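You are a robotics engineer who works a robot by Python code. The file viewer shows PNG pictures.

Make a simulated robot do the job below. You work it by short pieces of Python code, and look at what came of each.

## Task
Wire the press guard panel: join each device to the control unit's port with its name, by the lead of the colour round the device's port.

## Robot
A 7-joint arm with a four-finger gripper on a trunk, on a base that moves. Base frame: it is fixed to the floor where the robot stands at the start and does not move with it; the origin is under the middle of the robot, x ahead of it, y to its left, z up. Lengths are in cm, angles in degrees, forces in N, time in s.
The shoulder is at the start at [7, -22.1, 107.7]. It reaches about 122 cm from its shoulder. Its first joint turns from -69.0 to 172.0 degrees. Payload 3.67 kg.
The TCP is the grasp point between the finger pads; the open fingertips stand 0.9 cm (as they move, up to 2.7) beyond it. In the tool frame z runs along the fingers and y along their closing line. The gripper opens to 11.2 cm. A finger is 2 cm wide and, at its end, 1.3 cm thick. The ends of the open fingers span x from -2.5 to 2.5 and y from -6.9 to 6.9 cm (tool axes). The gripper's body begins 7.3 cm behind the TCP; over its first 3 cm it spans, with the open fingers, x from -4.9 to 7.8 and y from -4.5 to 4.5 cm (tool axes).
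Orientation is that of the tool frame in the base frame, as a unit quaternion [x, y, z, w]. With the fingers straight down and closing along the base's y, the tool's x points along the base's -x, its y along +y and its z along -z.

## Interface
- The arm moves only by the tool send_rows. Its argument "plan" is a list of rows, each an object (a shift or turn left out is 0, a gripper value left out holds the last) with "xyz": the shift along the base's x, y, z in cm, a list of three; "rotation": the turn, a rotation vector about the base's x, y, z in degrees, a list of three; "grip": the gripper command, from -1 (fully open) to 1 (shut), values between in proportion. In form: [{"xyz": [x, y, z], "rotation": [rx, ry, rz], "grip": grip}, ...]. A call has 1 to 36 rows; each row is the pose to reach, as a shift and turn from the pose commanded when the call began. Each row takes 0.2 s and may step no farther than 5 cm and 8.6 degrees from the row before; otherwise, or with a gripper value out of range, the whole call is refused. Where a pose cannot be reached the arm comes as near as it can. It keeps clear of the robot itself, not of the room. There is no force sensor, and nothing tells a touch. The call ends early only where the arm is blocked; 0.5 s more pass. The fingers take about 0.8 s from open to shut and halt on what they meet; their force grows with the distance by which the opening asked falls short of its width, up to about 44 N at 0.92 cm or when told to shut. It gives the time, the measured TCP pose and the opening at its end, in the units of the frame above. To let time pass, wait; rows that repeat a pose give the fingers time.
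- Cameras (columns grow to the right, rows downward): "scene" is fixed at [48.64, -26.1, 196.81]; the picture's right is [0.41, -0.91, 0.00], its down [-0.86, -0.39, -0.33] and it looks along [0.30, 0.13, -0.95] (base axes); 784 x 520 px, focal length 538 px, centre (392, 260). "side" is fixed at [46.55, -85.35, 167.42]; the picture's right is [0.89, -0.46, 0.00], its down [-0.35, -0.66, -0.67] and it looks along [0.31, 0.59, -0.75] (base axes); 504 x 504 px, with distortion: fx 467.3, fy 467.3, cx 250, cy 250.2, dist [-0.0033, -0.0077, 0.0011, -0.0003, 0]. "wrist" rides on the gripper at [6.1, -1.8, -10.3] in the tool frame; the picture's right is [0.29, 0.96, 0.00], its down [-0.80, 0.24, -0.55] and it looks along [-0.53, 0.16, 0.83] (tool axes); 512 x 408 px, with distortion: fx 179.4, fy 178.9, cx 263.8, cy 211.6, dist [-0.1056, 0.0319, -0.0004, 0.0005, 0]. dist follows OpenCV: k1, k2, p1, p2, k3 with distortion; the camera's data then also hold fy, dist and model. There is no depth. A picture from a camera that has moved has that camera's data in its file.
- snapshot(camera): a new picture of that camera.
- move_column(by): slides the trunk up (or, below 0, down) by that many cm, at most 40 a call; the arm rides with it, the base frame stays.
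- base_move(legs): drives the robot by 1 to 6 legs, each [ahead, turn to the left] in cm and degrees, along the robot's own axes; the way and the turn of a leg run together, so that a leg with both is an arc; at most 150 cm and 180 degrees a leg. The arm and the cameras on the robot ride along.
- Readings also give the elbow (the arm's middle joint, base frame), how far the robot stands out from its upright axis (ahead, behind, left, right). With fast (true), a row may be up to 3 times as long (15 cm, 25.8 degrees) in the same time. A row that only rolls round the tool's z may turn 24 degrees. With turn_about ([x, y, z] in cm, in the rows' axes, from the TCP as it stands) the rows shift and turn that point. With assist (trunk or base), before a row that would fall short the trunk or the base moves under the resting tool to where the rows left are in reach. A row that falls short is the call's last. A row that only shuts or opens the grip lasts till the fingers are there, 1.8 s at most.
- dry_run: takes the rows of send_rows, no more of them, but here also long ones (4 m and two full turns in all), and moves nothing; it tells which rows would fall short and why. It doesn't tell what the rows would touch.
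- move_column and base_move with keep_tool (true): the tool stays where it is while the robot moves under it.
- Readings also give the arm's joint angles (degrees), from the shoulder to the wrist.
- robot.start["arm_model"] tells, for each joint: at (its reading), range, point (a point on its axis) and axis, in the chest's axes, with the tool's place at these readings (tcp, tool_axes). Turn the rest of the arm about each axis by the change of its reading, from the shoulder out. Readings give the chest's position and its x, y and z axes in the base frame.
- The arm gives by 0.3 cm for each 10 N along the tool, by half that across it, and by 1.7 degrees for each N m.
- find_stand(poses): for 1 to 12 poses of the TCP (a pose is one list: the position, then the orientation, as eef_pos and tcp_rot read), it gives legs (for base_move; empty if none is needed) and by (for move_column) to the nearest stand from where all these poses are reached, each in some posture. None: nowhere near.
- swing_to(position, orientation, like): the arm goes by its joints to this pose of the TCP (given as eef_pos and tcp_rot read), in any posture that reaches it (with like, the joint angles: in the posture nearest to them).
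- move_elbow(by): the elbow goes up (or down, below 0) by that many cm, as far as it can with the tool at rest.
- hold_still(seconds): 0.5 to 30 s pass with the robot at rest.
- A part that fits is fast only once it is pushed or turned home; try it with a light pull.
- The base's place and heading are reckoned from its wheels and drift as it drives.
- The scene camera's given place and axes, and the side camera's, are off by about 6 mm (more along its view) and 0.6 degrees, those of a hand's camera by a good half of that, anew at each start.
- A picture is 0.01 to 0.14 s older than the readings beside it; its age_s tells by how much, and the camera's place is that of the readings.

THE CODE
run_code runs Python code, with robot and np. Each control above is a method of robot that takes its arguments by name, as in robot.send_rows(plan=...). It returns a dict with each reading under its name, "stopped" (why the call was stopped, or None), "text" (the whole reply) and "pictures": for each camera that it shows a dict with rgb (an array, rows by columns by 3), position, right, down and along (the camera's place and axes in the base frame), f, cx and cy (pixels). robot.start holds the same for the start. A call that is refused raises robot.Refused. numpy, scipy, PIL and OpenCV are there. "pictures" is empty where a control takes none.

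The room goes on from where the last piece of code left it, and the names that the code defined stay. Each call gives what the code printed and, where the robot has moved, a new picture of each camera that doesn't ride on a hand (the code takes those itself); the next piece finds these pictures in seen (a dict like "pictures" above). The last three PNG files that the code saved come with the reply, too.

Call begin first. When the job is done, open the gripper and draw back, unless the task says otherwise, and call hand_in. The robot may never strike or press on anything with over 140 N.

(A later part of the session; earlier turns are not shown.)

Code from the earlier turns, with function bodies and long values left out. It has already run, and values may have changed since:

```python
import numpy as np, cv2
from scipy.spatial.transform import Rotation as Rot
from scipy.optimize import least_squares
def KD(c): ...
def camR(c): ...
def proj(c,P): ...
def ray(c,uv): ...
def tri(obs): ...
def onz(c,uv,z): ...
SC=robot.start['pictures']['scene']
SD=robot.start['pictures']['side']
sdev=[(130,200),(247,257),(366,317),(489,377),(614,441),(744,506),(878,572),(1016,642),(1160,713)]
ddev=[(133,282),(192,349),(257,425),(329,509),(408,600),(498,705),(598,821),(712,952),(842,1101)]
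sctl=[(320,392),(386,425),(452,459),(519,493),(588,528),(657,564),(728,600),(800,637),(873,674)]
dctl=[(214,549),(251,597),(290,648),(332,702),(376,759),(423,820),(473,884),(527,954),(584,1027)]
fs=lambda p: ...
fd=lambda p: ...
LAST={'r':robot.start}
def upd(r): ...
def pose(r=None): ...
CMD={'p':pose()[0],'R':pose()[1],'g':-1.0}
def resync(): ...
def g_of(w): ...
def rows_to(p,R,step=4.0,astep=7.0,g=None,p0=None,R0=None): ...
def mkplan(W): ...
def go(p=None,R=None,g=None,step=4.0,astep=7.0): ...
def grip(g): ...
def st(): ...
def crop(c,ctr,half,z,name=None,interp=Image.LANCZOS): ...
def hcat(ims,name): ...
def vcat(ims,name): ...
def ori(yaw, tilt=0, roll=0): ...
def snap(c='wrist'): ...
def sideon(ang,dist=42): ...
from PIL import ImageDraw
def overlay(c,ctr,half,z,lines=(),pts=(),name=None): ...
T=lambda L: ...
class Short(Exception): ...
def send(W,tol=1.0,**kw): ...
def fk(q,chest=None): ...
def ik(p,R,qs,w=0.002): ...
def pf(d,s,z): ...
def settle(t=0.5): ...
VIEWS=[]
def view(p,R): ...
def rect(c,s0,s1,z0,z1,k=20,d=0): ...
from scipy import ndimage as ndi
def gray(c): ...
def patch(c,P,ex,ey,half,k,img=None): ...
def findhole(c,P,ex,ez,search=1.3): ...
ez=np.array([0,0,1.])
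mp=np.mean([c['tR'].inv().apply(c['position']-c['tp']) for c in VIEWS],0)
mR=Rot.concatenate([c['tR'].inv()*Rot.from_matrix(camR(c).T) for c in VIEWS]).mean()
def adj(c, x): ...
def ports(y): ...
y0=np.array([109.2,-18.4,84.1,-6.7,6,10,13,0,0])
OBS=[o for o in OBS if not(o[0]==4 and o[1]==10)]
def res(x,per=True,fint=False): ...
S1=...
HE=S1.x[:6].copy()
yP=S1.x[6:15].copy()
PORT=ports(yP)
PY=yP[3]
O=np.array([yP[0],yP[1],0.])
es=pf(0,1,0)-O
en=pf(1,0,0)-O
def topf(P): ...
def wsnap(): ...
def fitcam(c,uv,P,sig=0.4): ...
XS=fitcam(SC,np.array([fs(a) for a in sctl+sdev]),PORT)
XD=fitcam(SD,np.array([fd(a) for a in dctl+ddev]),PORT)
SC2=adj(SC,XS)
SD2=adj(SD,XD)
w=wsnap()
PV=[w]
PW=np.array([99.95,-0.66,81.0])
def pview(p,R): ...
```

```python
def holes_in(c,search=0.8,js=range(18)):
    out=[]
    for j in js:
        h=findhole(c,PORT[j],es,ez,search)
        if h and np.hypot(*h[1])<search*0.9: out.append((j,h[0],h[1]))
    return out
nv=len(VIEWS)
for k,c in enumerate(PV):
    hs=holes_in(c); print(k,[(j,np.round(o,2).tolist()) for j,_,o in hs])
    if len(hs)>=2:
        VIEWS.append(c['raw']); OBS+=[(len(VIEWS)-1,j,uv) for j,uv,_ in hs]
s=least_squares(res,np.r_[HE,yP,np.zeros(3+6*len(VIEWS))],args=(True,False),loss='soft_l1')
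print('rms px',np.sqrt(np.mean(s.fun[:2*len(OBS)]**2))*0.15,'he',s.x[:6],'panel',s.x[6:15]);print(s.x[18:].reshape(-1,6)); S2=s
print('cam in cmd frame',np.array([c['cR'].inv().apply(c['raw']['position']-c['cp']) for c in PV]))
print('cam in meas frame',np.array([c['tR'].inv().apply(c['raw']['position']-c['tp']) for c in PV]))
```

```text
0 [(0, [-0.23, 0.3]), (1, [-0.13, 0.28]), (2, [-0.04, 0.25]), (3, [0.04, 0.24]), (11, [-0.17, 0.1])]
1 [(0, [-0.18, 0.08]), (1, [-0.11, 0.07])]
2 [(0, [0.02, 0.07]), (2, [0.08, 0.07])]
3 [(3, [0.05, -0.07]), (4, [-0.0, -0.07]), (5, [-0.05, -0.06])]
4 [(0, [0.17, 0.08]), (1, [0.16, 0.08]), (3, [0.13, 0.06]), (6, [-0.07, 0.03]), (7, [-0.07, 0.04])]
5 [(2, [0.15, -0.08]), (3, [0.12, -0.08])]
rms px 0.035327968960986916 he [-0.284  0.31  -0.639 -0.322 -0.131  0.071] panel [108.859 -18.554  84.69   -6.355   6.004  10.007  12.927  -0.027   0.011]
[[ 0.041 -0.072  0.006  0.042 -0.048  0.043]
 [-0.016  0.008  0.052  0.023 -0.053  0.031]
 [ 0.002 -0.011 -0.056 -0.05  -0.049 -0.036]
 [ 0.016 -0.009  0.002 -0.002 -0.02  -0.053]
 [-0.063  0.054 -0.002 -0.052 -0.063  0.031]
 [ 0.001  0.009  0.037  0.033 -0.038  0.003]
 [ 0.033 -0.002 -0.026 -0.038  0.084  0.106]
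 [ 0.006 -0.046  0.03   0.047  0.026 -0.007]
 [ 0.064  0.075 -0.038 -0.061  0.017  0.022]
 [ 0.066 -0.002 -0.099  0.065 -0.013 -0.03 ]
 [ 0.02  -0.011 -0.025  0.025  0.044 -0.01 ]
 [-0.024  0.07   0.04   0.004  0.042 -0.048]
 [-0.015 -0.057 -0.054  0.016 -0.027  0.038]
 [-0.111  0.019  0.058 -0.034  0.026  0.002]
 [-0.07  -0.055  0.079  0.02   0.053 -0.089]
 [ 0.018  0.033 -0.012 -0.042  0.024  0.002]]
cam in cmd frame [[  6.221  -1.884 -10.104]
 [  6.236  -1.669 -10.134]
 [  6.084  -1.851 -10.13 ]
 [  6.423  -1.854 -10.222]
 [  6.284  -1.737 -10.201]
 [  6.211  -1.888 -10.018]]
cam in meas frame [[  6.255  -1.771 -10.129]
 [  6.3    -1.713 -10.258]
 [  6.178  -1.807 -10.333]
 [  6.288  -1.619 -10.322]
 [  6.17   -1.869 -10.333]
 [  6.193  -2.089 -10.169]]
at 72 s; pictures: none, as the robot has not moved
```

```python
HE=S2.x[:6].copy(); yP=S2.x[6:15].copy(); 
PORT=ports(yP); PY=yP[3]; O=np.array([yP[0],yP[1],0.]); es=pf(0,1,0)-O; en=pf(1,0,0)-O
AV=[adj(adj(c,HE),S2.x[18+6*i:24+6*i]) for i,c in enumerate(VIEWS)]
def dirv(yaw,pit):
    a,b=np.radians([yaw,pit]); return np.array([np.cos(a)*np.cos(b),np.sin(a)*np.cos(b),np.sin(b)])
def silh(c,F,u,r,L,ns=10,na=7):
    # outline points of a cylinder (front centre F, axis u to the front); tags 0,1 sides, 2 front arc, 3 rear arc
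    v=c['position']-F; vp=v-(v@u)*u; D=np.linalg.norm(vp); a=vp/D; b=np.cross(u,a); ph=np.arccos(r/D)
    t=np.linspace(0.1,0.9,ns)[:,None]
    pts=[F+r*(np.cos(ph)*a+sg*np.sin(ph)*b)-t*L*u for sg in(1,-1)]
    for cen,vis in((F,(v@u)>0),(F-L*u,(v@u)<-L)):
        th=np.linspace(-ph*.8,ph*.8,na)[:,None] if not vis else np.pi+np.linspace(-(np.pi-ph)*.8,(np.pi-ph)*.8,na)[:,None]
        pts.append(cen+r*(np.cos(th)*a+np.sin(th)*b))
    uv=[proj(c,p) for p in pts]; m=proj(c,F-L/2*u)[0]; N=[]
    for q in uv:
        tg=np.gradient(q,axis=0); n=np.c_[tg[:,1],-tg[:,0]]; n/=np.linalg.norm(n,axis=1)[:,None]+1e-9
        if ((q-m)*n).sum()<0: n=-n
        N.append(n)
    return np.vstack(uv),np.vstack(N),np.concatenate([[i]*len(q) for i,q in enumerate(uv)])
def edges(c,uv,N,rng):
    t=np.arange(-rng-1.5,rng+1.51,0.25)
    X=(uv[:,None,:]+t[None,:,None]*N[:,None,:]).astype(np.float32)
    I=cv2.remap(c['rgb'].astype(np.float32),X[...,0],X[...,1],cv2.INTER_CUBIC)
    G=np.linalg.norm(ndi.gaussian_filter1d(I,2.5,axis=1,order=1),axis=2)*4
    G[:,np.abs(t)>rng]=0
    i=np.clip(G.argmax(1),1,len(t)-2);k=np.arange(len(uv))
    a,b,cc=G[k,i-1],G[k,i],G[k,i+1]; off=np.where((a>0)&(cc>0),0.5*(a-cc)/(a-2*b+cc-1e-9),0)
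    return uv+(t[i]+off*0.25)[:,None]*N,b*(a>0)*(cc>0)
def fitcyl(cams,x,rngs=(6,4,2,2)):
    for rng in rngs:
        E=[]
        for c in cams:
            uv,N,tag=silh(c,x[:3],dirv(*x[3:5]),x[5],x[6]); e,g=edges(c,uv,N,rng); E.append((e,N,g))
        def f(x): return np.concatenate([((silh(c,x[:3],dirv(*x[3:5]),x[5],x[6])[0]-e)*N).sum(1)*(g>8) for c,(e,N,g) in zip(cams,E)])
        s=least_squares(f,x,loss='cauchy',f_scale=0.5); x=s.x
    return x,np.median(np.abs(s.fun))
cams=AV[-5:]
x,e=fitcyl(cams,np.r_[PW+[0.2,1.5,-0.3],80,0,0.8,3.0],(10,6,4,2,2));print(x,e)
def drawcyl(c,F,u,r,L,half=45,z=5,extra=()):
    ctr=proj(c,F-u*L/2)[0];x0,y0=int(round(ctr[0]-half)),int(round(ctr[1]-half))
    im=crop(c,ctr,half,z);d=ImageDraw.Draw(im)
    f=lambda q:((q[0]-x0+.5)*z-.5,(q[1]-y0+.5)*z-.5)
    for q in silh(c,F,u,r,L)[0]:
        a,b=f(q);d.ellipse([a-1,b-1,a+1,b+1],fill='cyan')
    for P in extra:
        a,b=f(proj(c,P)[0]);d.ellipse([a-1.5,b-1.5,a+1.5,b+1.5],fill='red')
    return im
u=dirv(*x[3:5]);XW=x
ims=[drawcyl(c,x[:3],u,x[5],x[6],55,5,[x[:3]+u*t for t in(0.5,1,1.5,-4,-4.5)]) for c in cams]
vcat([hcat(ims[:3],None),hcat(ims[3:],None)],'a.png')
# bench height by photo-consistency
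def tabpatch(c,d0,s0,z,half=3):
    I,A,B=patch(c,pf(d0,s0,z),en,es,half,8); I=ndi.gaussian_filter(I,1)-ndi.gaussian_filter(I,8); return I/np.linalg.norm(I)
for (d0,s0,i,j) in [(-14.5,20,-5,-4),(-14.5,20,-4,-2),(-14.5,20,-3,-1),(-14.5,14,-4,-2),(-6,-20,0,1),(-8,-25,0,2),(-6,5,4,5),(-6,20,6,7)]:
    zs=np.arange(79,81.2,0.05);cc=[(tabpatch(AV[i],d0,s0,z,2)*tabpatch(AV[j],d0,s0,z,2)).sum() for z in zs]
    print(d0,s0,zs[np.argmax(cc)].round(2),np.max(cc).round(2))
```

```text
[100.398   0.955  81.011  79.695   1.695   0.755   2.766] 0.3509106430403419
-14.5 20 80.25 0.94
-14.5 20 79.0 -0.05
-14.5 20 81.2 0.08
-14.5 14 79.0 0.04
-6 -20 80.15 0.87
-8 -25 80.1 0.92
-6 5 80.1 0.99
-6 20 80.2 1.0
at 72 s; pictures: a.png
```

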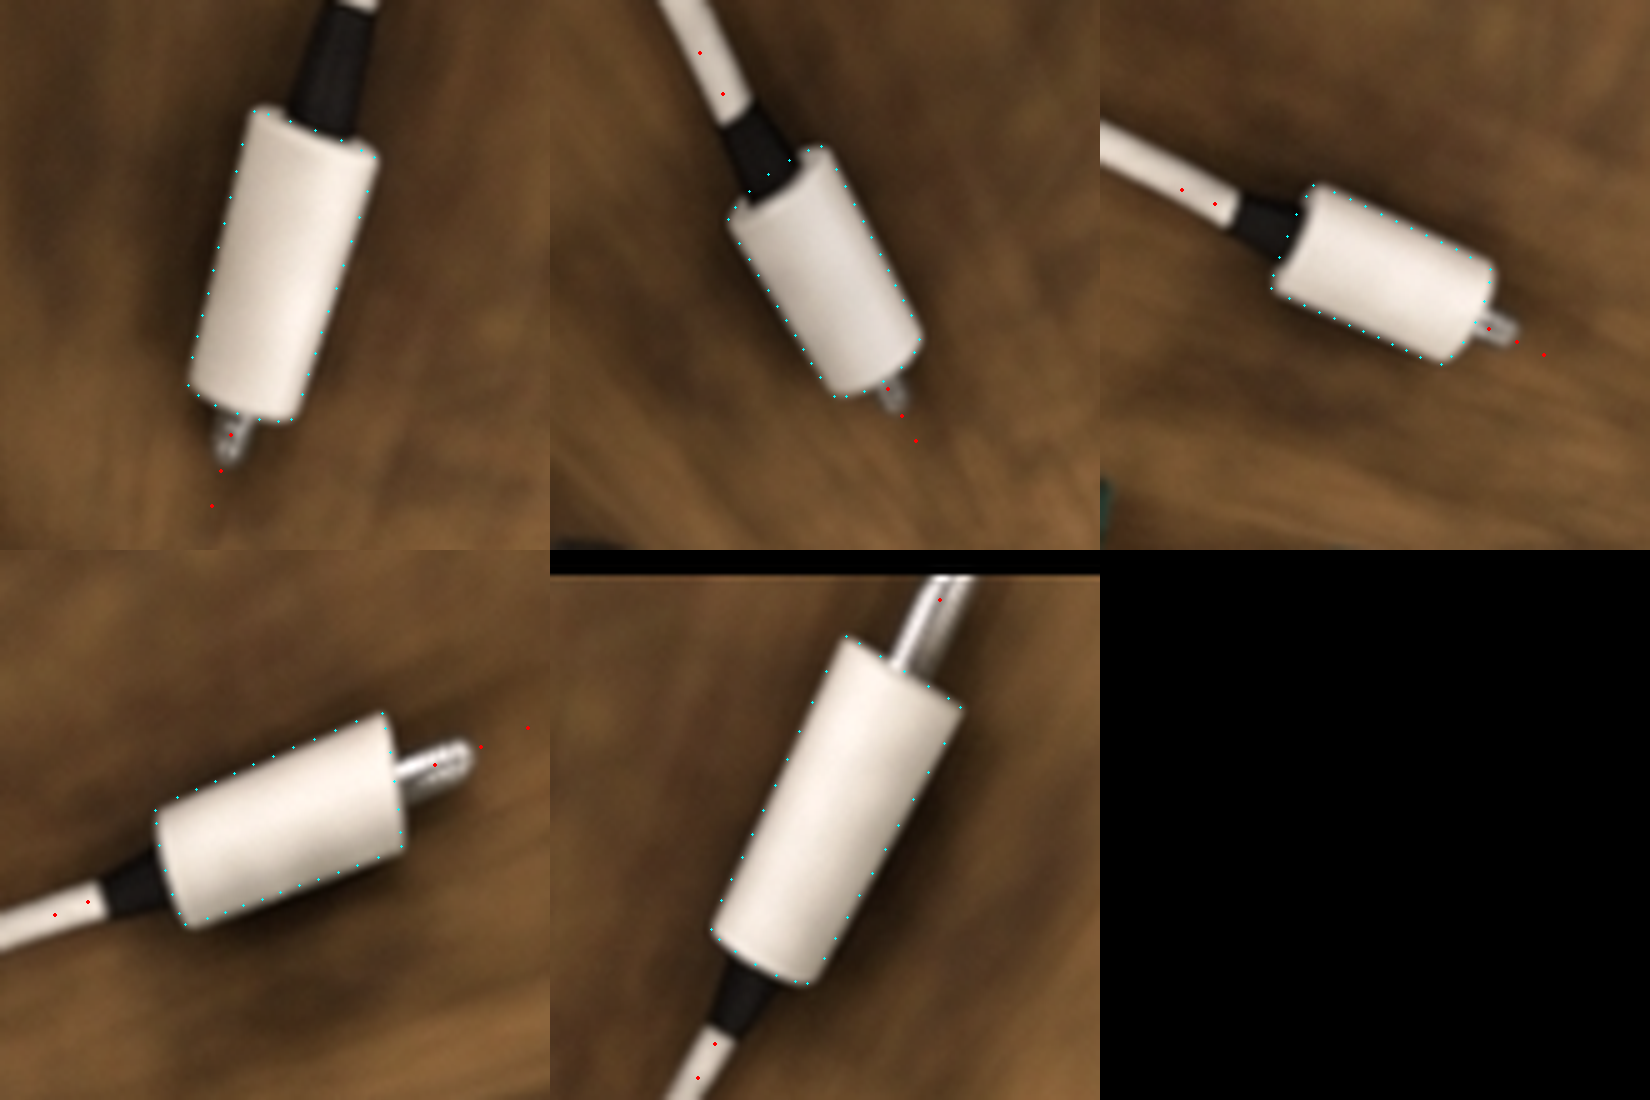

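```python
ZT=80.19; PR=0.75; PL=2.78; PIN=0.95
allc=[adj(c,HE) for c in VIEWS]
MP=np.mean([c['tR'].inv().apply(c['position']-c['tp']) for c in allc],0)
MR=Rot.concatenate([c['tR'].inv()*Rot.from_matrix(camR(c).T) for c in allc]).mean()
print(MP)
def toolof(c):
    R=Rot.from_matrix(camR(c).T)*MR.inv(); return c['position']-R.apply(MP),R
def intool(c):
    d=dict(c); d['position']=MP.copy(); d['right'],d['down'],d['along']=MR.as_matrix().T; return d
def padlines(w,zt=2.7,ln=3.2):
    return [([[x0,sg*w/2,zt-ln],[x0,sg*w/2,zt],[x0+2,sg*w/2,zt],[x0+2,sg*w/2,zt-ln]],'red') for x0 in(-2.5,0.5) for sg in(1,-1)]
go(pf(-14,10,90),ori(PY,8)); settle(0.5)
ims=[]
for wd in (3.5,1.5):
    grip(g_of(wd)); settle(0.5); w=wsnap(); ims.append(overlay(intool(w),(275,200),(60,75),7,padlines(w['gw']))); print(w['gw'])
hcat(ims,'a.png')
```

```text
[  6.256  -2.152 -10.954]
3.45
1.43
at 78 s; pictures: scene, side, a.png
```

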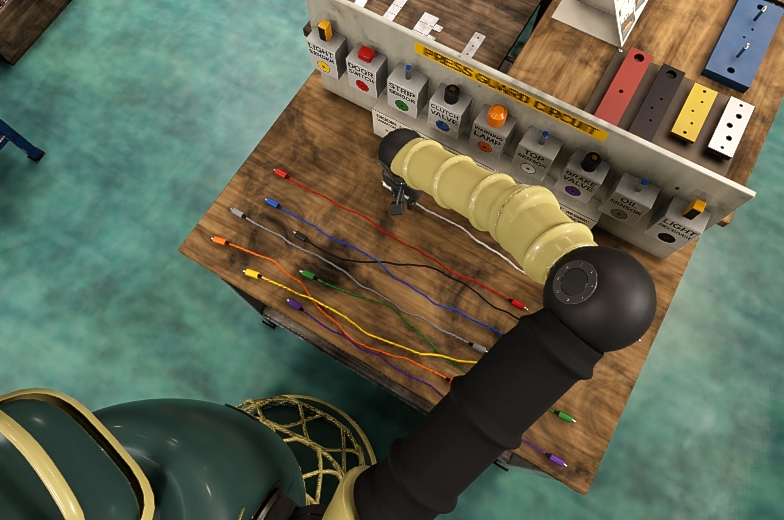

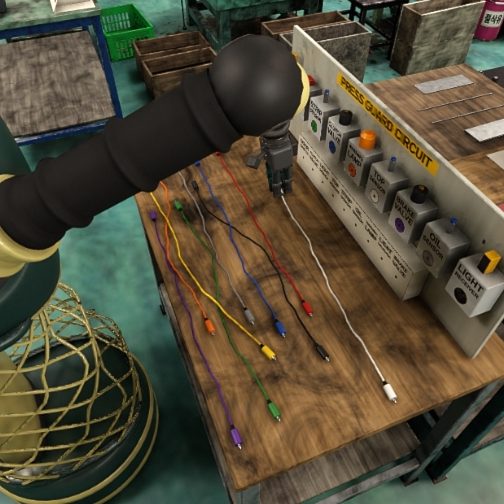

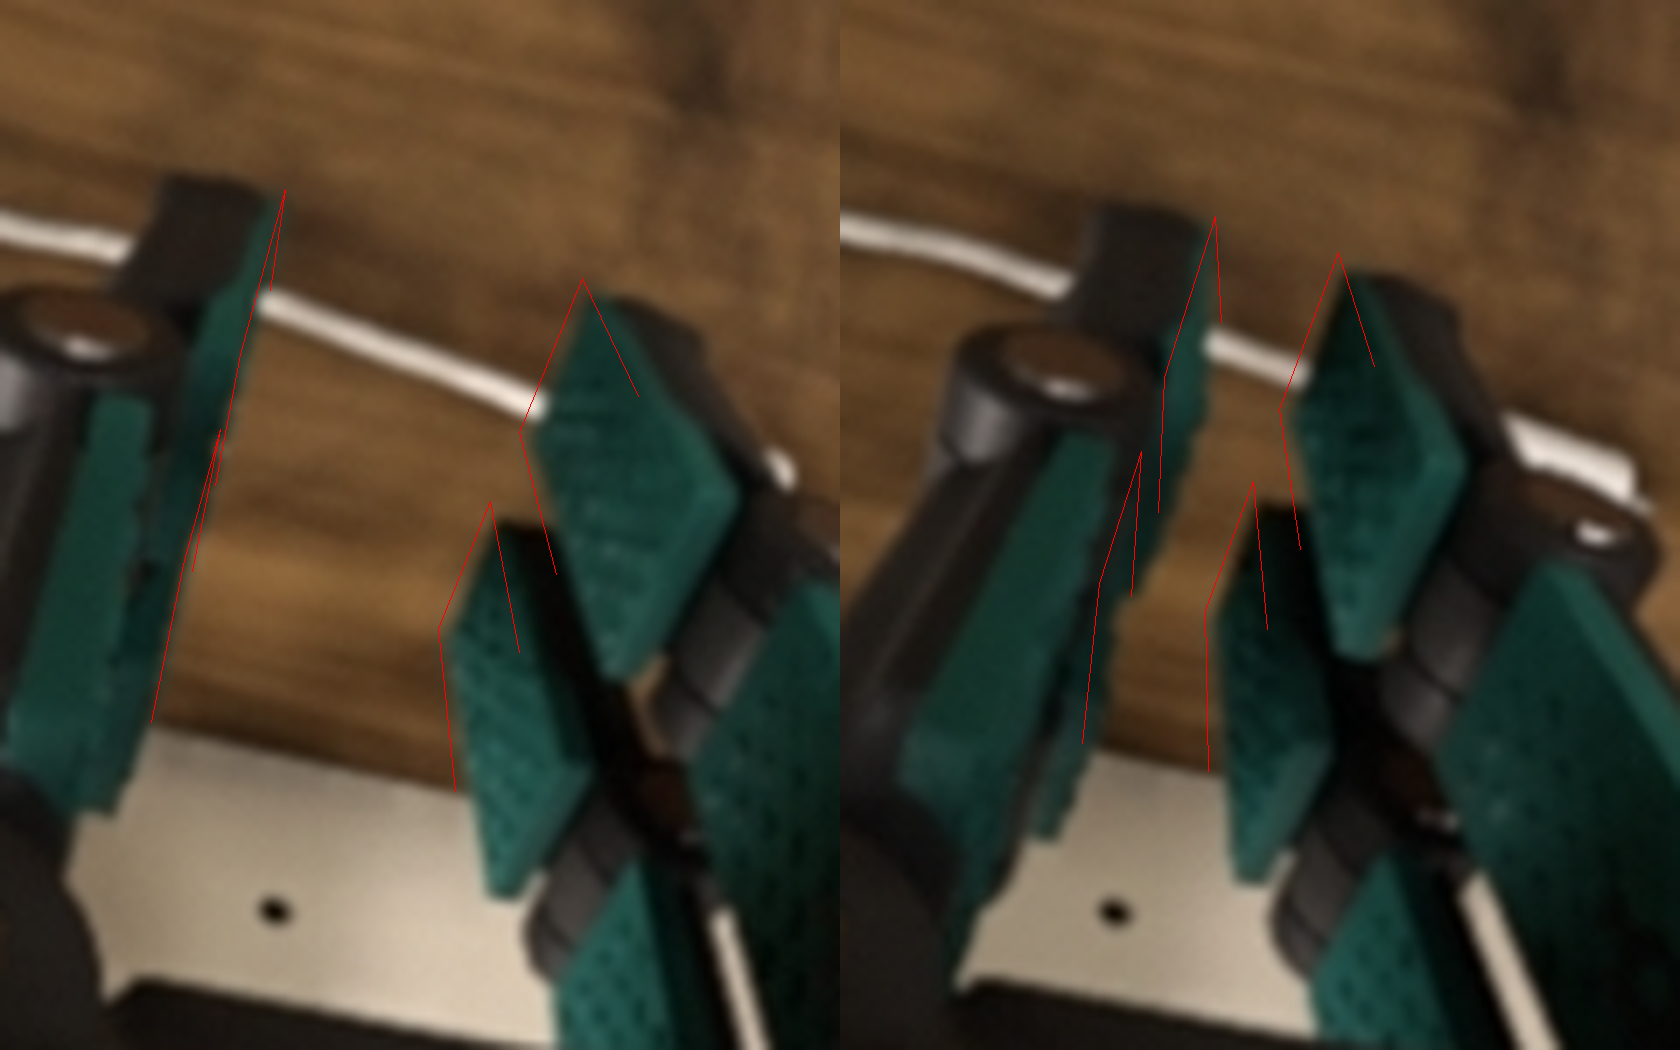

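```python
def refine(c,search=0.8,sig=(.08,.08,.08,.06,.06,.06),js=range(18)):
    hs=holes_in(c,search,js)
    if not hs: d=dict(c); d['nh']=0; d['dx']=np.zeros(6); return d
    uv=np.array([h[1] for h in hs]);P=PORT[[h[0] for h in hs]]
    f=lambda x:np.r_[((proj(adj(c,x),P)-uv)/0.1).ravel(),x/np.array(sig)]
    s=least_squares(f,np.zeros(6),loss='soft_l1'); d=adj(c,s.x); d['nh']=len(hs); d['dx']=s.x; d['hs']=[h[0] for h in hs]; return d
TH=6.5
R=ori(PY,TH)
go(pf(-16.2,30,86),R); go(pf(-12,30,84),R); settle(0.5)
for z in np.arange(83.5,82.65,-0.1):
    go(pf(-12,30,z),R); w=wsnap(); w2=refine(w,sig=(.15,.15,.15,.06,.06,.06))
    p,Rr=toolof(w);p2,R2=toolof(w2)
    print(round(z,2),'meas',pose()[0][2],'cam',topf(p),'holes',w2['nh'],topf(p2),np.degrees((Rr*R.inv()).as_rotvec()),LAST['r']['grip_width'])
go(pf(-12,30,86),R)
crop(w,(256,204),(256,204),2,'w.png')
```

```text
83.5 meas 83.44 cam [-11.889  29.999  83.398] holes 2 [-11.948  30.053  83.382] [ 0.12   0.057 -0.301] 1.43
83.4 meas 83.33 cam [-11.938  30.029  83.349] holes 2 [-12.015  30.008  83.306] [ 0.078 -0.035 -0.283] 1.43
83.3 meas 83.25 cam [-11.94   30.039  83.15 ] holes 2 [-12.036  29.981  83.197] [ 0.074 -0.04  -0.2  ] 1.43
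83.2 meas 83.23 cam [-11.978  30.014  83.159] holes 2 [-12.019  29.985  83.082] [ 0.096 -0.033 -0.236] 1.43
83.1 meas 82.95 cam [-12.082  29.99   82.855] holes 2 [-12.104  29.964  82.926] [ 0.144  0.003 -0.238] 1.43
83.0 meas 82.94 cam [-12.074  30.016  82.845] holes 2 [-12.099  29.981  82.909] [ 0.115  0.002 -0.239] 1.43
82.9 meas 82.94 cam [-12.075  30.027  82.837] holes 2 [-12.112  30.001  82.917] [ 0.1    0.059 -0.213] 1.43
82.8 meas 82.93 cam [-12.071  30.024  82.833] holes 2 [-12.106  30.     82.907] [ 0.147  0.096 -0.218] 1.43
82.7 meas 82.92 cam [-12.063  30.05   82.867] holes 2 [-12.116  29.983  82.886] [ 0.114  0.14  -0.144] 1.43
at 85 s; pictures: scene, side, w.png
```

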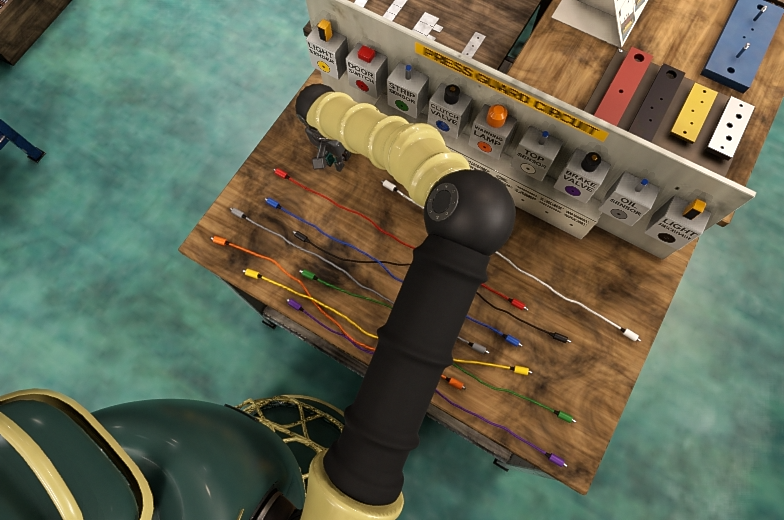

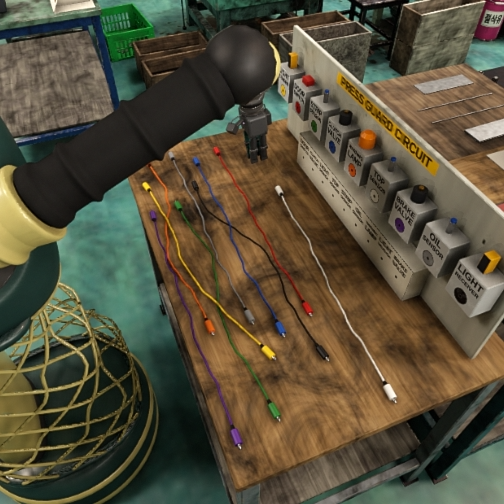

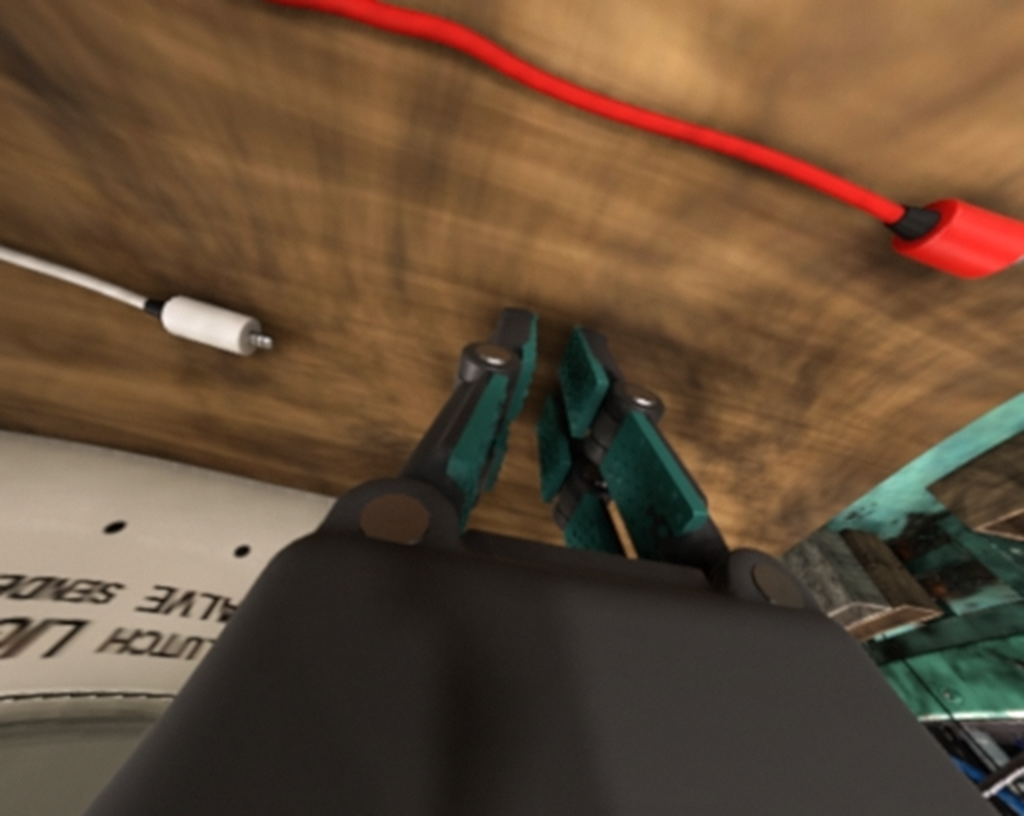

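```python
ZP=ZT+PR; ZTIP=2.46; EG=1.55
def fittab(c,F,yaw,rngs=(5,3,2,1.5),z=None):
    z=ZP if z is None else z
    def run(x,rngs):
        for rng in rngs:
            uv,N,tag=silh(c,np.r_[x[:2],z],dirv(x[2],0),PR,PL); e,g=edges(c,uv,N,rng)
            wt=np.clip(g/np.percentile(g,60).clip(1e-3),0,1)*(g>3)
            wt[tag==3]*=0.3
            f=lambda y:np.r_[((silh(c,np.r_[y[:2],z],dirv(y[2],0),PR,PL)[0]-e)*N).sum(1)*wt,(y-x)*[.05,.05,.005]]
            s=least_squares(f,x,loss='cauchy',f_scale=0.4); x=s.x
        r=np.abs(s.fun[:-3]); return x,float(np.mean((r<0.6)&(wt>0.2)))
    x,q=run(np.r_[F[:2],yaw],rngs)
    return np.r_[x[:2],z],x[2],q
def gpose(F,yaw,th=None,up=0,fw=0,e=None):
    th=TH if th is None else th; e=EG if e is None else e
    t=np.radians(th); u=dirv(yaw,0); R=ori(yaw,th)
    zt=ZT+ZTIP*np.cos(t)+2.5*np.sin(t)
    zc=(zt-ZP+2.5*np.sin(t))/np.cos(t)
    ahead=2.5*np.cos(t)+zc*np.sin(t)+e
    p=F-u*(ahead-fw); p[2]=zt+up
    return p,R
def goto(p,R,n=3,tol=0.06,ref=False):
    # closed loop on the camera-derived tool pose
    go(p,R)
    for i in range(n+1):
        w=wsnap()
        if ref: w=refine(w)
        pm,Rm=toolof(w); e=p-pm; er=(R*Rm.inv())
        if i==n or (np.abs(e).max()<tol and er.magnitude()<np.radians(0.3)): break
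        go(CMD['p']+np.clip(e,-0.5,0.5),er*CMD['R'])
    return w
def show(c,F,yaw,half=45,z=6,pit=0):
    u=dirv(yaw,pit); return drawcyl(c,F,u,PR,PL,half,z,[F+u*PIN])
F,yaw=XW[:3].copy(),XW[3]
p,R=gpose(F,yaw,up=3.5,fw=3)
go(pf(-12,24,88),ori(PY,TH),g=g_of(3.3)); go(p+[0,0,2],R); w1=goto(p,R,0)
F,yaw,q=fittab(w1,F,yaw);print(F,yaw,q); i1=show(w1,F,yaw)
p,R=gpose(F,yaw,up=1.2); go(p+[0,0,2.3],R); w2=goto(p,R,2)
F,yaw,q=fittab(w2,F,yaw);print(F,yaw,q,toolof(w2)[0]-p); i2=show(w2,F,yaw)
hcat([i1,i2],'a.png')
```

```text
[100.441   1.128  80.94 ] 79.75340502215715 0.8529411764705882
[100.473   1.001  80.94 ] 79.87698458964864 0.9117647058823529 [ 0.083 -0.031 -0.066]
at 93 s; pictures: scene, side, a.png
```

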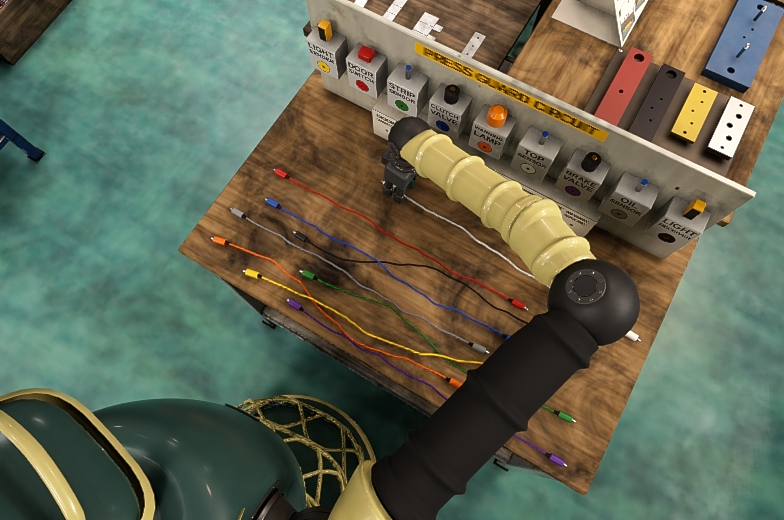

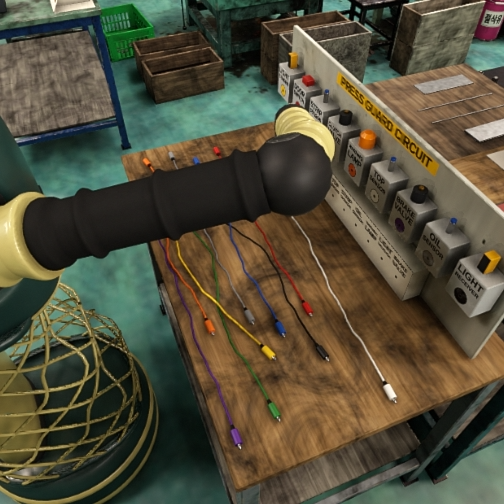

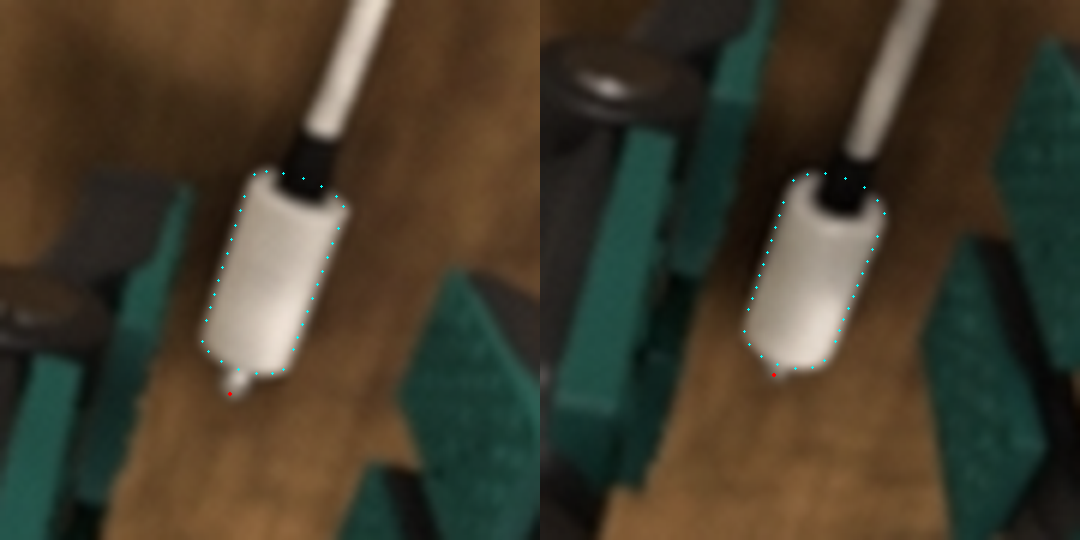

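```python
def tolocal(w,F,u):
    p,R=toolof(w); return R.inv().apply(F-p),R.inv().apply(u)
p,R=gpose(F,yaw,up=-0.03)
dp=p-toolof(w2)[0]; go(CMD['p']+dp,R*toolof(w2)[1].inv()*CMD['R'],step=0.6)
w3=wsnap(); F,yaw,q=fittab(w3,F,yaw,(2,1.5));print(F,yaw,q,toolof(w3)[0]-p,tolocal(w3,F,dirv(yaw,0))); i1=show(w3,F,yaw)
grip(g_of(2.0)); grip(g_of(0.6)); st()
w4=wsnap(); F2,yaw2,q=fittab(w4,F,yaw,(2,1.5));print(F2,yaw2,q,toolof(w4)[0]-p,tolocal(w4,F2,dirv(yaw2,0))); i2=show(w4,F,yaw)
HF,HU=tolocal(w4,F,dirv(yaw,0))
go(CMD['p']+[0,0,2],step=1); st(); w5=wsnap()
i3=drawcyl(intool(w5),HF,HU,PR,PL,45,6,[HF+HU*PIN])
hcat([i1,i2,i3],'a.png')
```

```text
[100.526   1.061  80.94 ] 79.99662127798358 0.9117647058823529 [ 0.122 -0.085  0.032] (array([-4.172,  0.087,  2.464]), array([-0.994,  0.001,  0.112]))
t 96.0 pos [99.74 -3.4  82.92] err [ 0.008  0.072 -0.059] rerr [-0.029  0.05  -0.04 ] w 1.53 q [106.7, 26.0, 56.6, 95.2, -73.6, -57.5, -19.8] elbow [75.32, -42.33, 125.65]
[100.467   0.955  80.94 ] 80.85364489841376 0.5588235294117647 [ 0.01  -0.185  0.015] (array([-4.181,  0.035,  2.44 ]), array([-0.994,  0.015,  0.111]))
t 96.8 pos [99.86 -3.43 84.81] err [ 0.128  0.042 -0.169] rerr [-0.103  0.138 -0.036] w 1.53 q [107.3, 26.4, 57.5, 95.5, -73.2, -58.8, -19.7] elbow [75.15, -42.43, 126.27]
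at 97 s; pictures: scene, side, a.png
```

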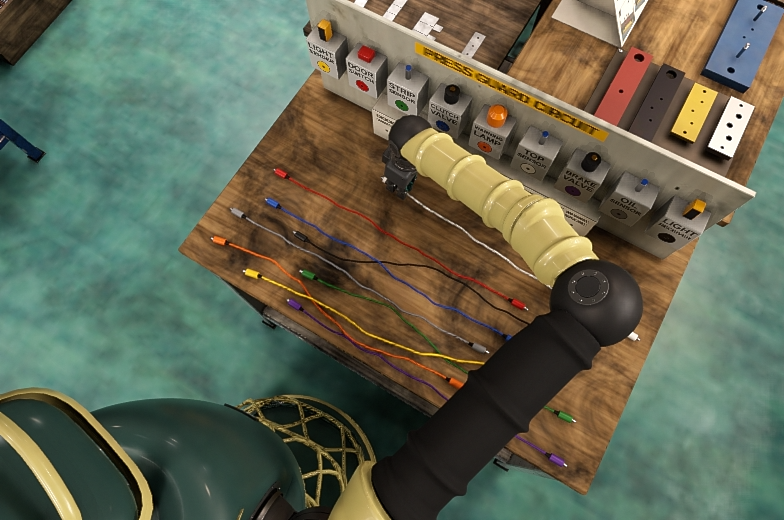

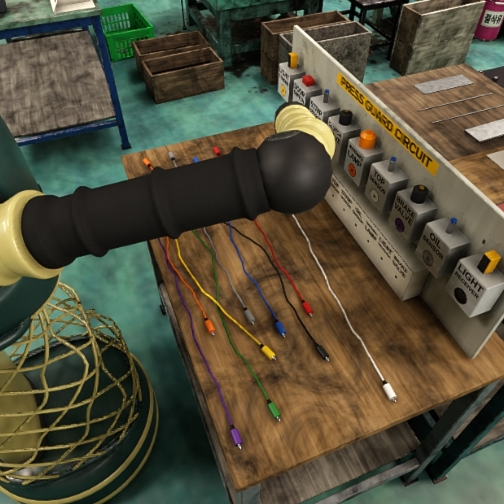

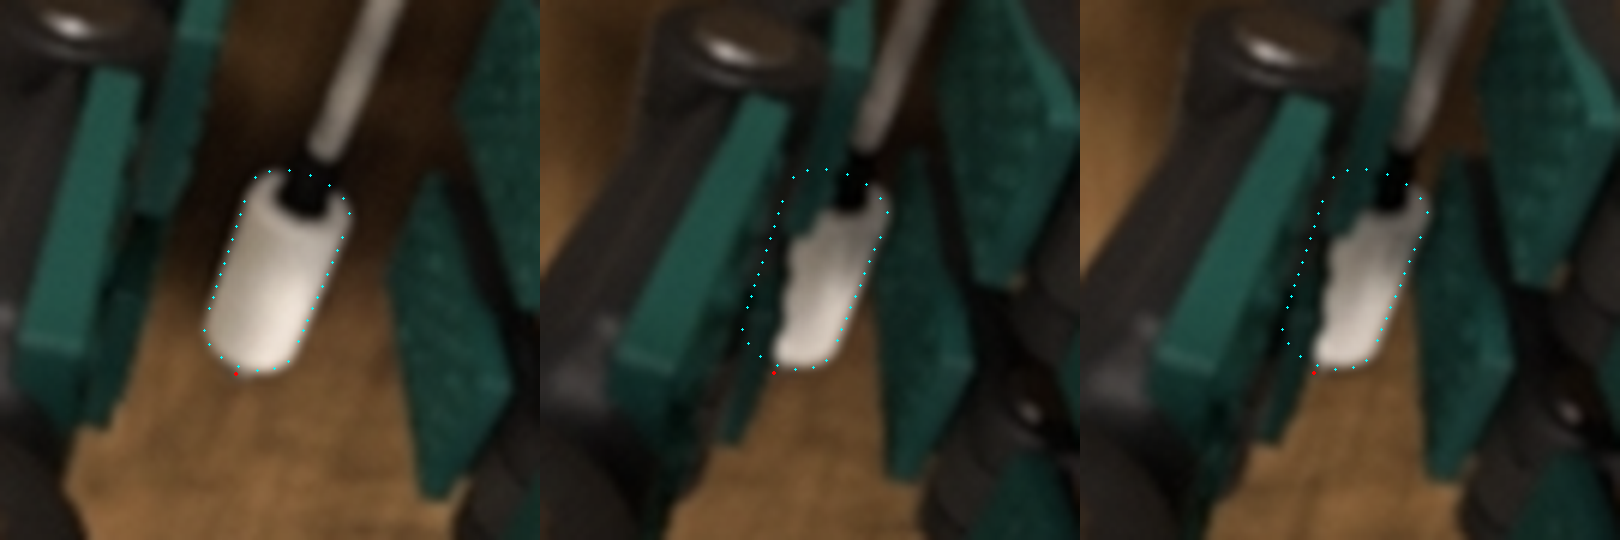

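```python
def fithand(w,HF,HU,rngs=(3,2,1.5)):
    c=intool(w); x=np.zeros(2); ey=np.array([0,1.,0])
    Ff=lambda y:HF+HU*y[0]+ey*y[1]
    for rng in rngs:
        uv,N,tag=silh(c,Ff(x),HU,PR,PL,14,13); e,g=edges(c,uv,N,rng)
        ctr=proj(c,Ff(x))[0]; mid=proj(c,Ff(x)-HU*PL/2)[0]
        m=((tag<2)&(N[:,0]>0)&(uv[:,1]>mid[1]-3))|((tag==2)&(uv[:,0]>ctr[0]-1.0))
        f=lambda y:(((silh(c,Ff(y),HU,PR,PL,14,13)[0]-e)*N).sum(1))[m]
        s=least_squares(f,x,loss='cauchy',f_scale=0.3); x=s.x
    return x,float(np.median(np.abs(s.fun)))
HU=np.array([-np.cos(np.radians(6.45)),0,np.sin(np.radians(6.45))])
print(HF,fithand(w3,HF,HU),fithand(w4,HF,HU),fithand(w5,HF,HU))
def ipose(j,gap,off=(0,0),dth=0):
    # tool pose that puts the plug's front face 'gap' before port j
    th=np.degrees(np.arctan2(HU[2],-HU[0])); R=ori(PY,th+dth)
    return PORT[j]-en*gap+es*off[0]+ez*off[1]-R.apply(HF),R
def plugerr(w,j):
    p,R=toolof(w); tip=p+R.apply(HF+HU*PIN); u=R.apply(HU)
    d=tip-PORT[j]; return np.array([d@en,d@es,d[2]]),np.degrees([u@es,u[2]])
go(CMD['p']+[0,0,4],step=2)
p,R=ipose(3,6)
go(p+[0,0,2],R,step=2,astep=6); 
p,R=ipose(3,2.5); w=goto(p,R,2,ref=True); st()
print(w['nh'],w['dx'],plugerr(w,3),fithand(w,HF,HU))
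a=adj(snap('side'),XD); s_=adj(snap('scene'),XS)
pt,Rt=toolof(w);Fw=pt+Rt.apply(HF);uw=Rt.apply(HU)
hcat([drawcyl(w,Fw,uw,PR,PL,45,6,[Fw+uw*PIN,PORT[3]]),drawcyl(a,Fw,uw,PR,PL,30,9,[Fw+uw*PIN,PORT[3]]),drawcyl(s_,Fw,uw,PR,PL,30,9,[Fw+uw*PIN,PORT[3]])],'a.png')
crop(w,(256,204),(256,204),2,'w.png')
```

```text
[-4.295 -0.004  2.453] (array([-0.141,  0.091]), 0.024783458629106976) (array([-0.104,  0.02 ]), 0.03973486790536715) (array([-0.108,  0.014]), 0.04203328680203633)
t 103.4 pos [102.58 -11.79  86.76] err [ 0.172 -0.045 -0.1  ] rerr [-0.011  0.204 -0.178] w 1.53 q [116.8, 25.8, 44.9, 96.1, -72.4, -54.8, 63.4] elbow [72.75, -42.69, 133.22]
4 [-0.009 -0.18  -0.06   0.015 -0.028  0.019] (array([-1.514,  0.022,  0.075]), array([-0.043,  0.027])) (array([-0.127,  0.033]), 0.10745060633414509)
at 103 s; pictures: scene, side, a.png, w.png
```

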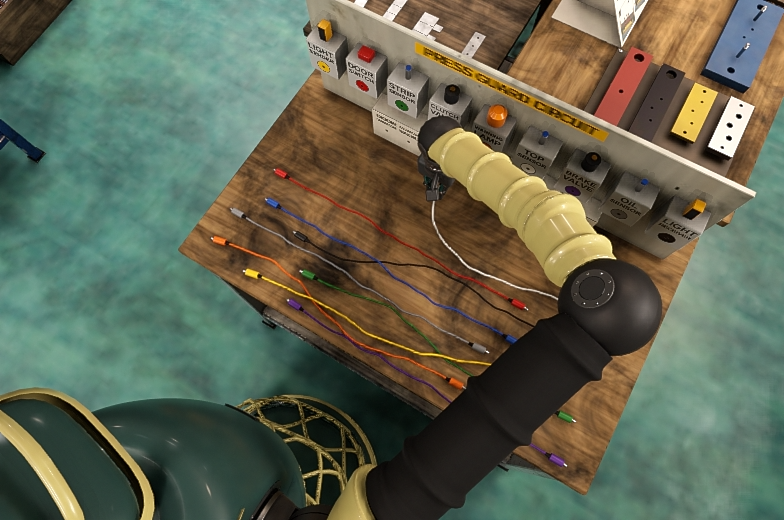

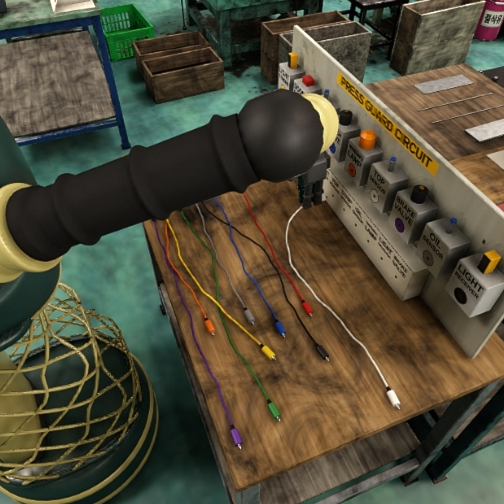

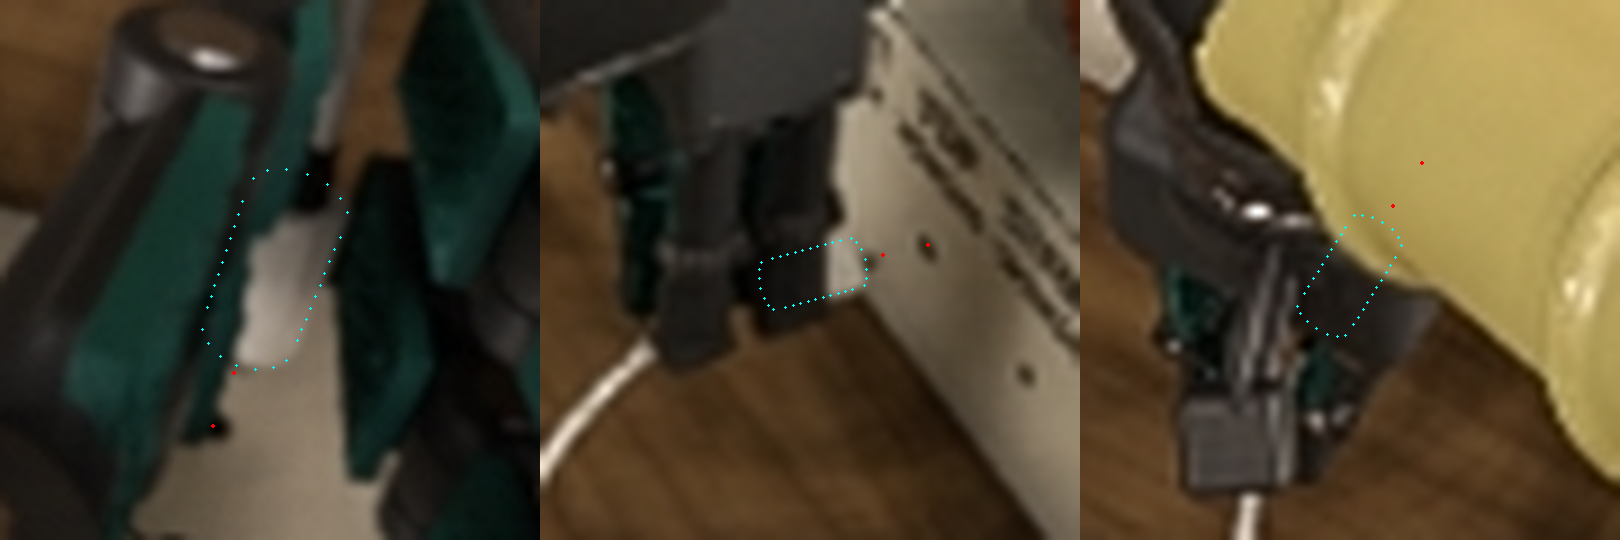

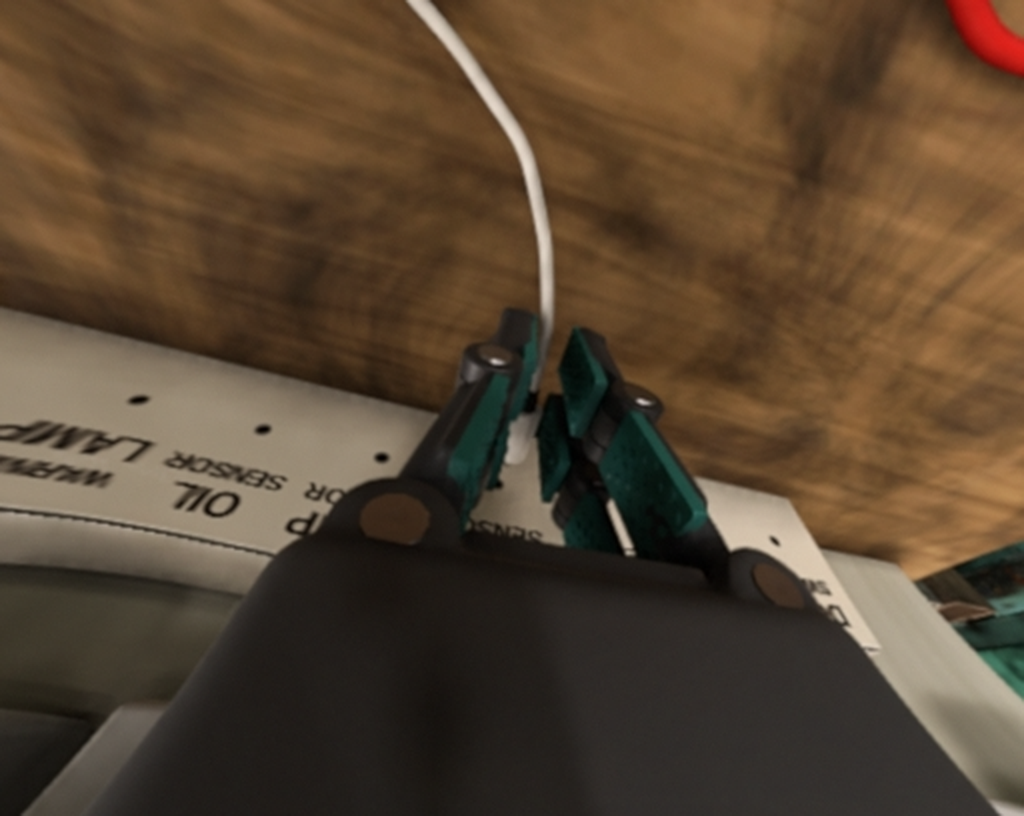

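```python
HF=HF+HU*(-0.106)+np.array([0,0.018,0])
USED=set()
def look(j):
    return refine(wsnap(),js=[k for k in range(18) if k!=j and k not in USED])
def align(j,gap,n=4,tol=0.05,off=(0,0)):
    p,R=ipose(j,gap,off)
    for i in range(n+1):
        w=look(j); pm,Rm=toolof(w); e,a=plugerr(w,j); e=e-np.array([PIN-gap,off[0],off[1]])
        if i==n or (np.abs(e[1:]).max()<tol and abs(e[0])<0.12 and np.abs(a).max()<0.4): break
        er=R*Rm.inv() if np.abs(a).max()>0.25 else Rot.identity()
        tip=HF+HU*PIN
        sh=-(en*e[0]+es*e[1]+ez*e[2])-((er*Rm).apply(tip)-Rm.apply(tip))
        go(CMD['p']+sh,er*CMD['R'],step=0.8)
    print('align',i,w['nh'],e,a); return w
w=align(3,1.6); w=align(3,1.2)
c0=CMD['p'].copy(); ims=[]
for adv in (0.3,0.6,0.9,1.2):
    go(c0+en*adv); w=look(3); e,a=plugerr(w,3)
    print(adv,'tip',e,a,'raw',plugerr(adj(w['raw'],HE),3)[0],LAST['r']['grip_width'],fithand(w,HF,HU))
    pt,Rt=toolof(w);Fw=pt+Rt.apply(HF);uw=Rt.apply(HU)
    a=adj(snap('side'),XD)
    ims.append(vcat([crop(w,proj(w,Fw)[0],40,5),crop(a,proj(a,Fw)[0],20,10)],None))
    if e[0]<-0.25+adv-0.3: break
hcat(ims,'a.png')
```

```text
align 4 4 [ 0.011 -0.027  0.099] [-0.03  -0.025]
align 1 4 [ 0.046  0.043 -0.044] [-0.082  0.015]
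0.3 tip [ 0.098  0.001 -0.033] [-0.041 -0.072] raw [ 0.149  0.141 -0.059] 1.53 (array([0.022, 0.019]), 0.10605600921415431)
0.6 tip [ 0.211  0.017 -0.046] [-0.167 -0.134] raw [ 0.391  0.139 -0.071] 1.53 (array([0.017, 0.019]), 0.09838697447673678)
0.9 tip [ 0.4    0.02  -0.049] [-0.131 -0.288] raw [ 0.494  0.182 -0.117] 1.53 (array([0.011, 0.017]), 0.13713994033618346)
1.2 tip [ 0.543  0.032 -0.075] [-0.103 -0.348] raw [ 0.549  0.106 -0.173] 1.53 (array([0.033, 0.009]), 0.07418710549012006)
at 108 s; pictures: scene, side, a.png
```

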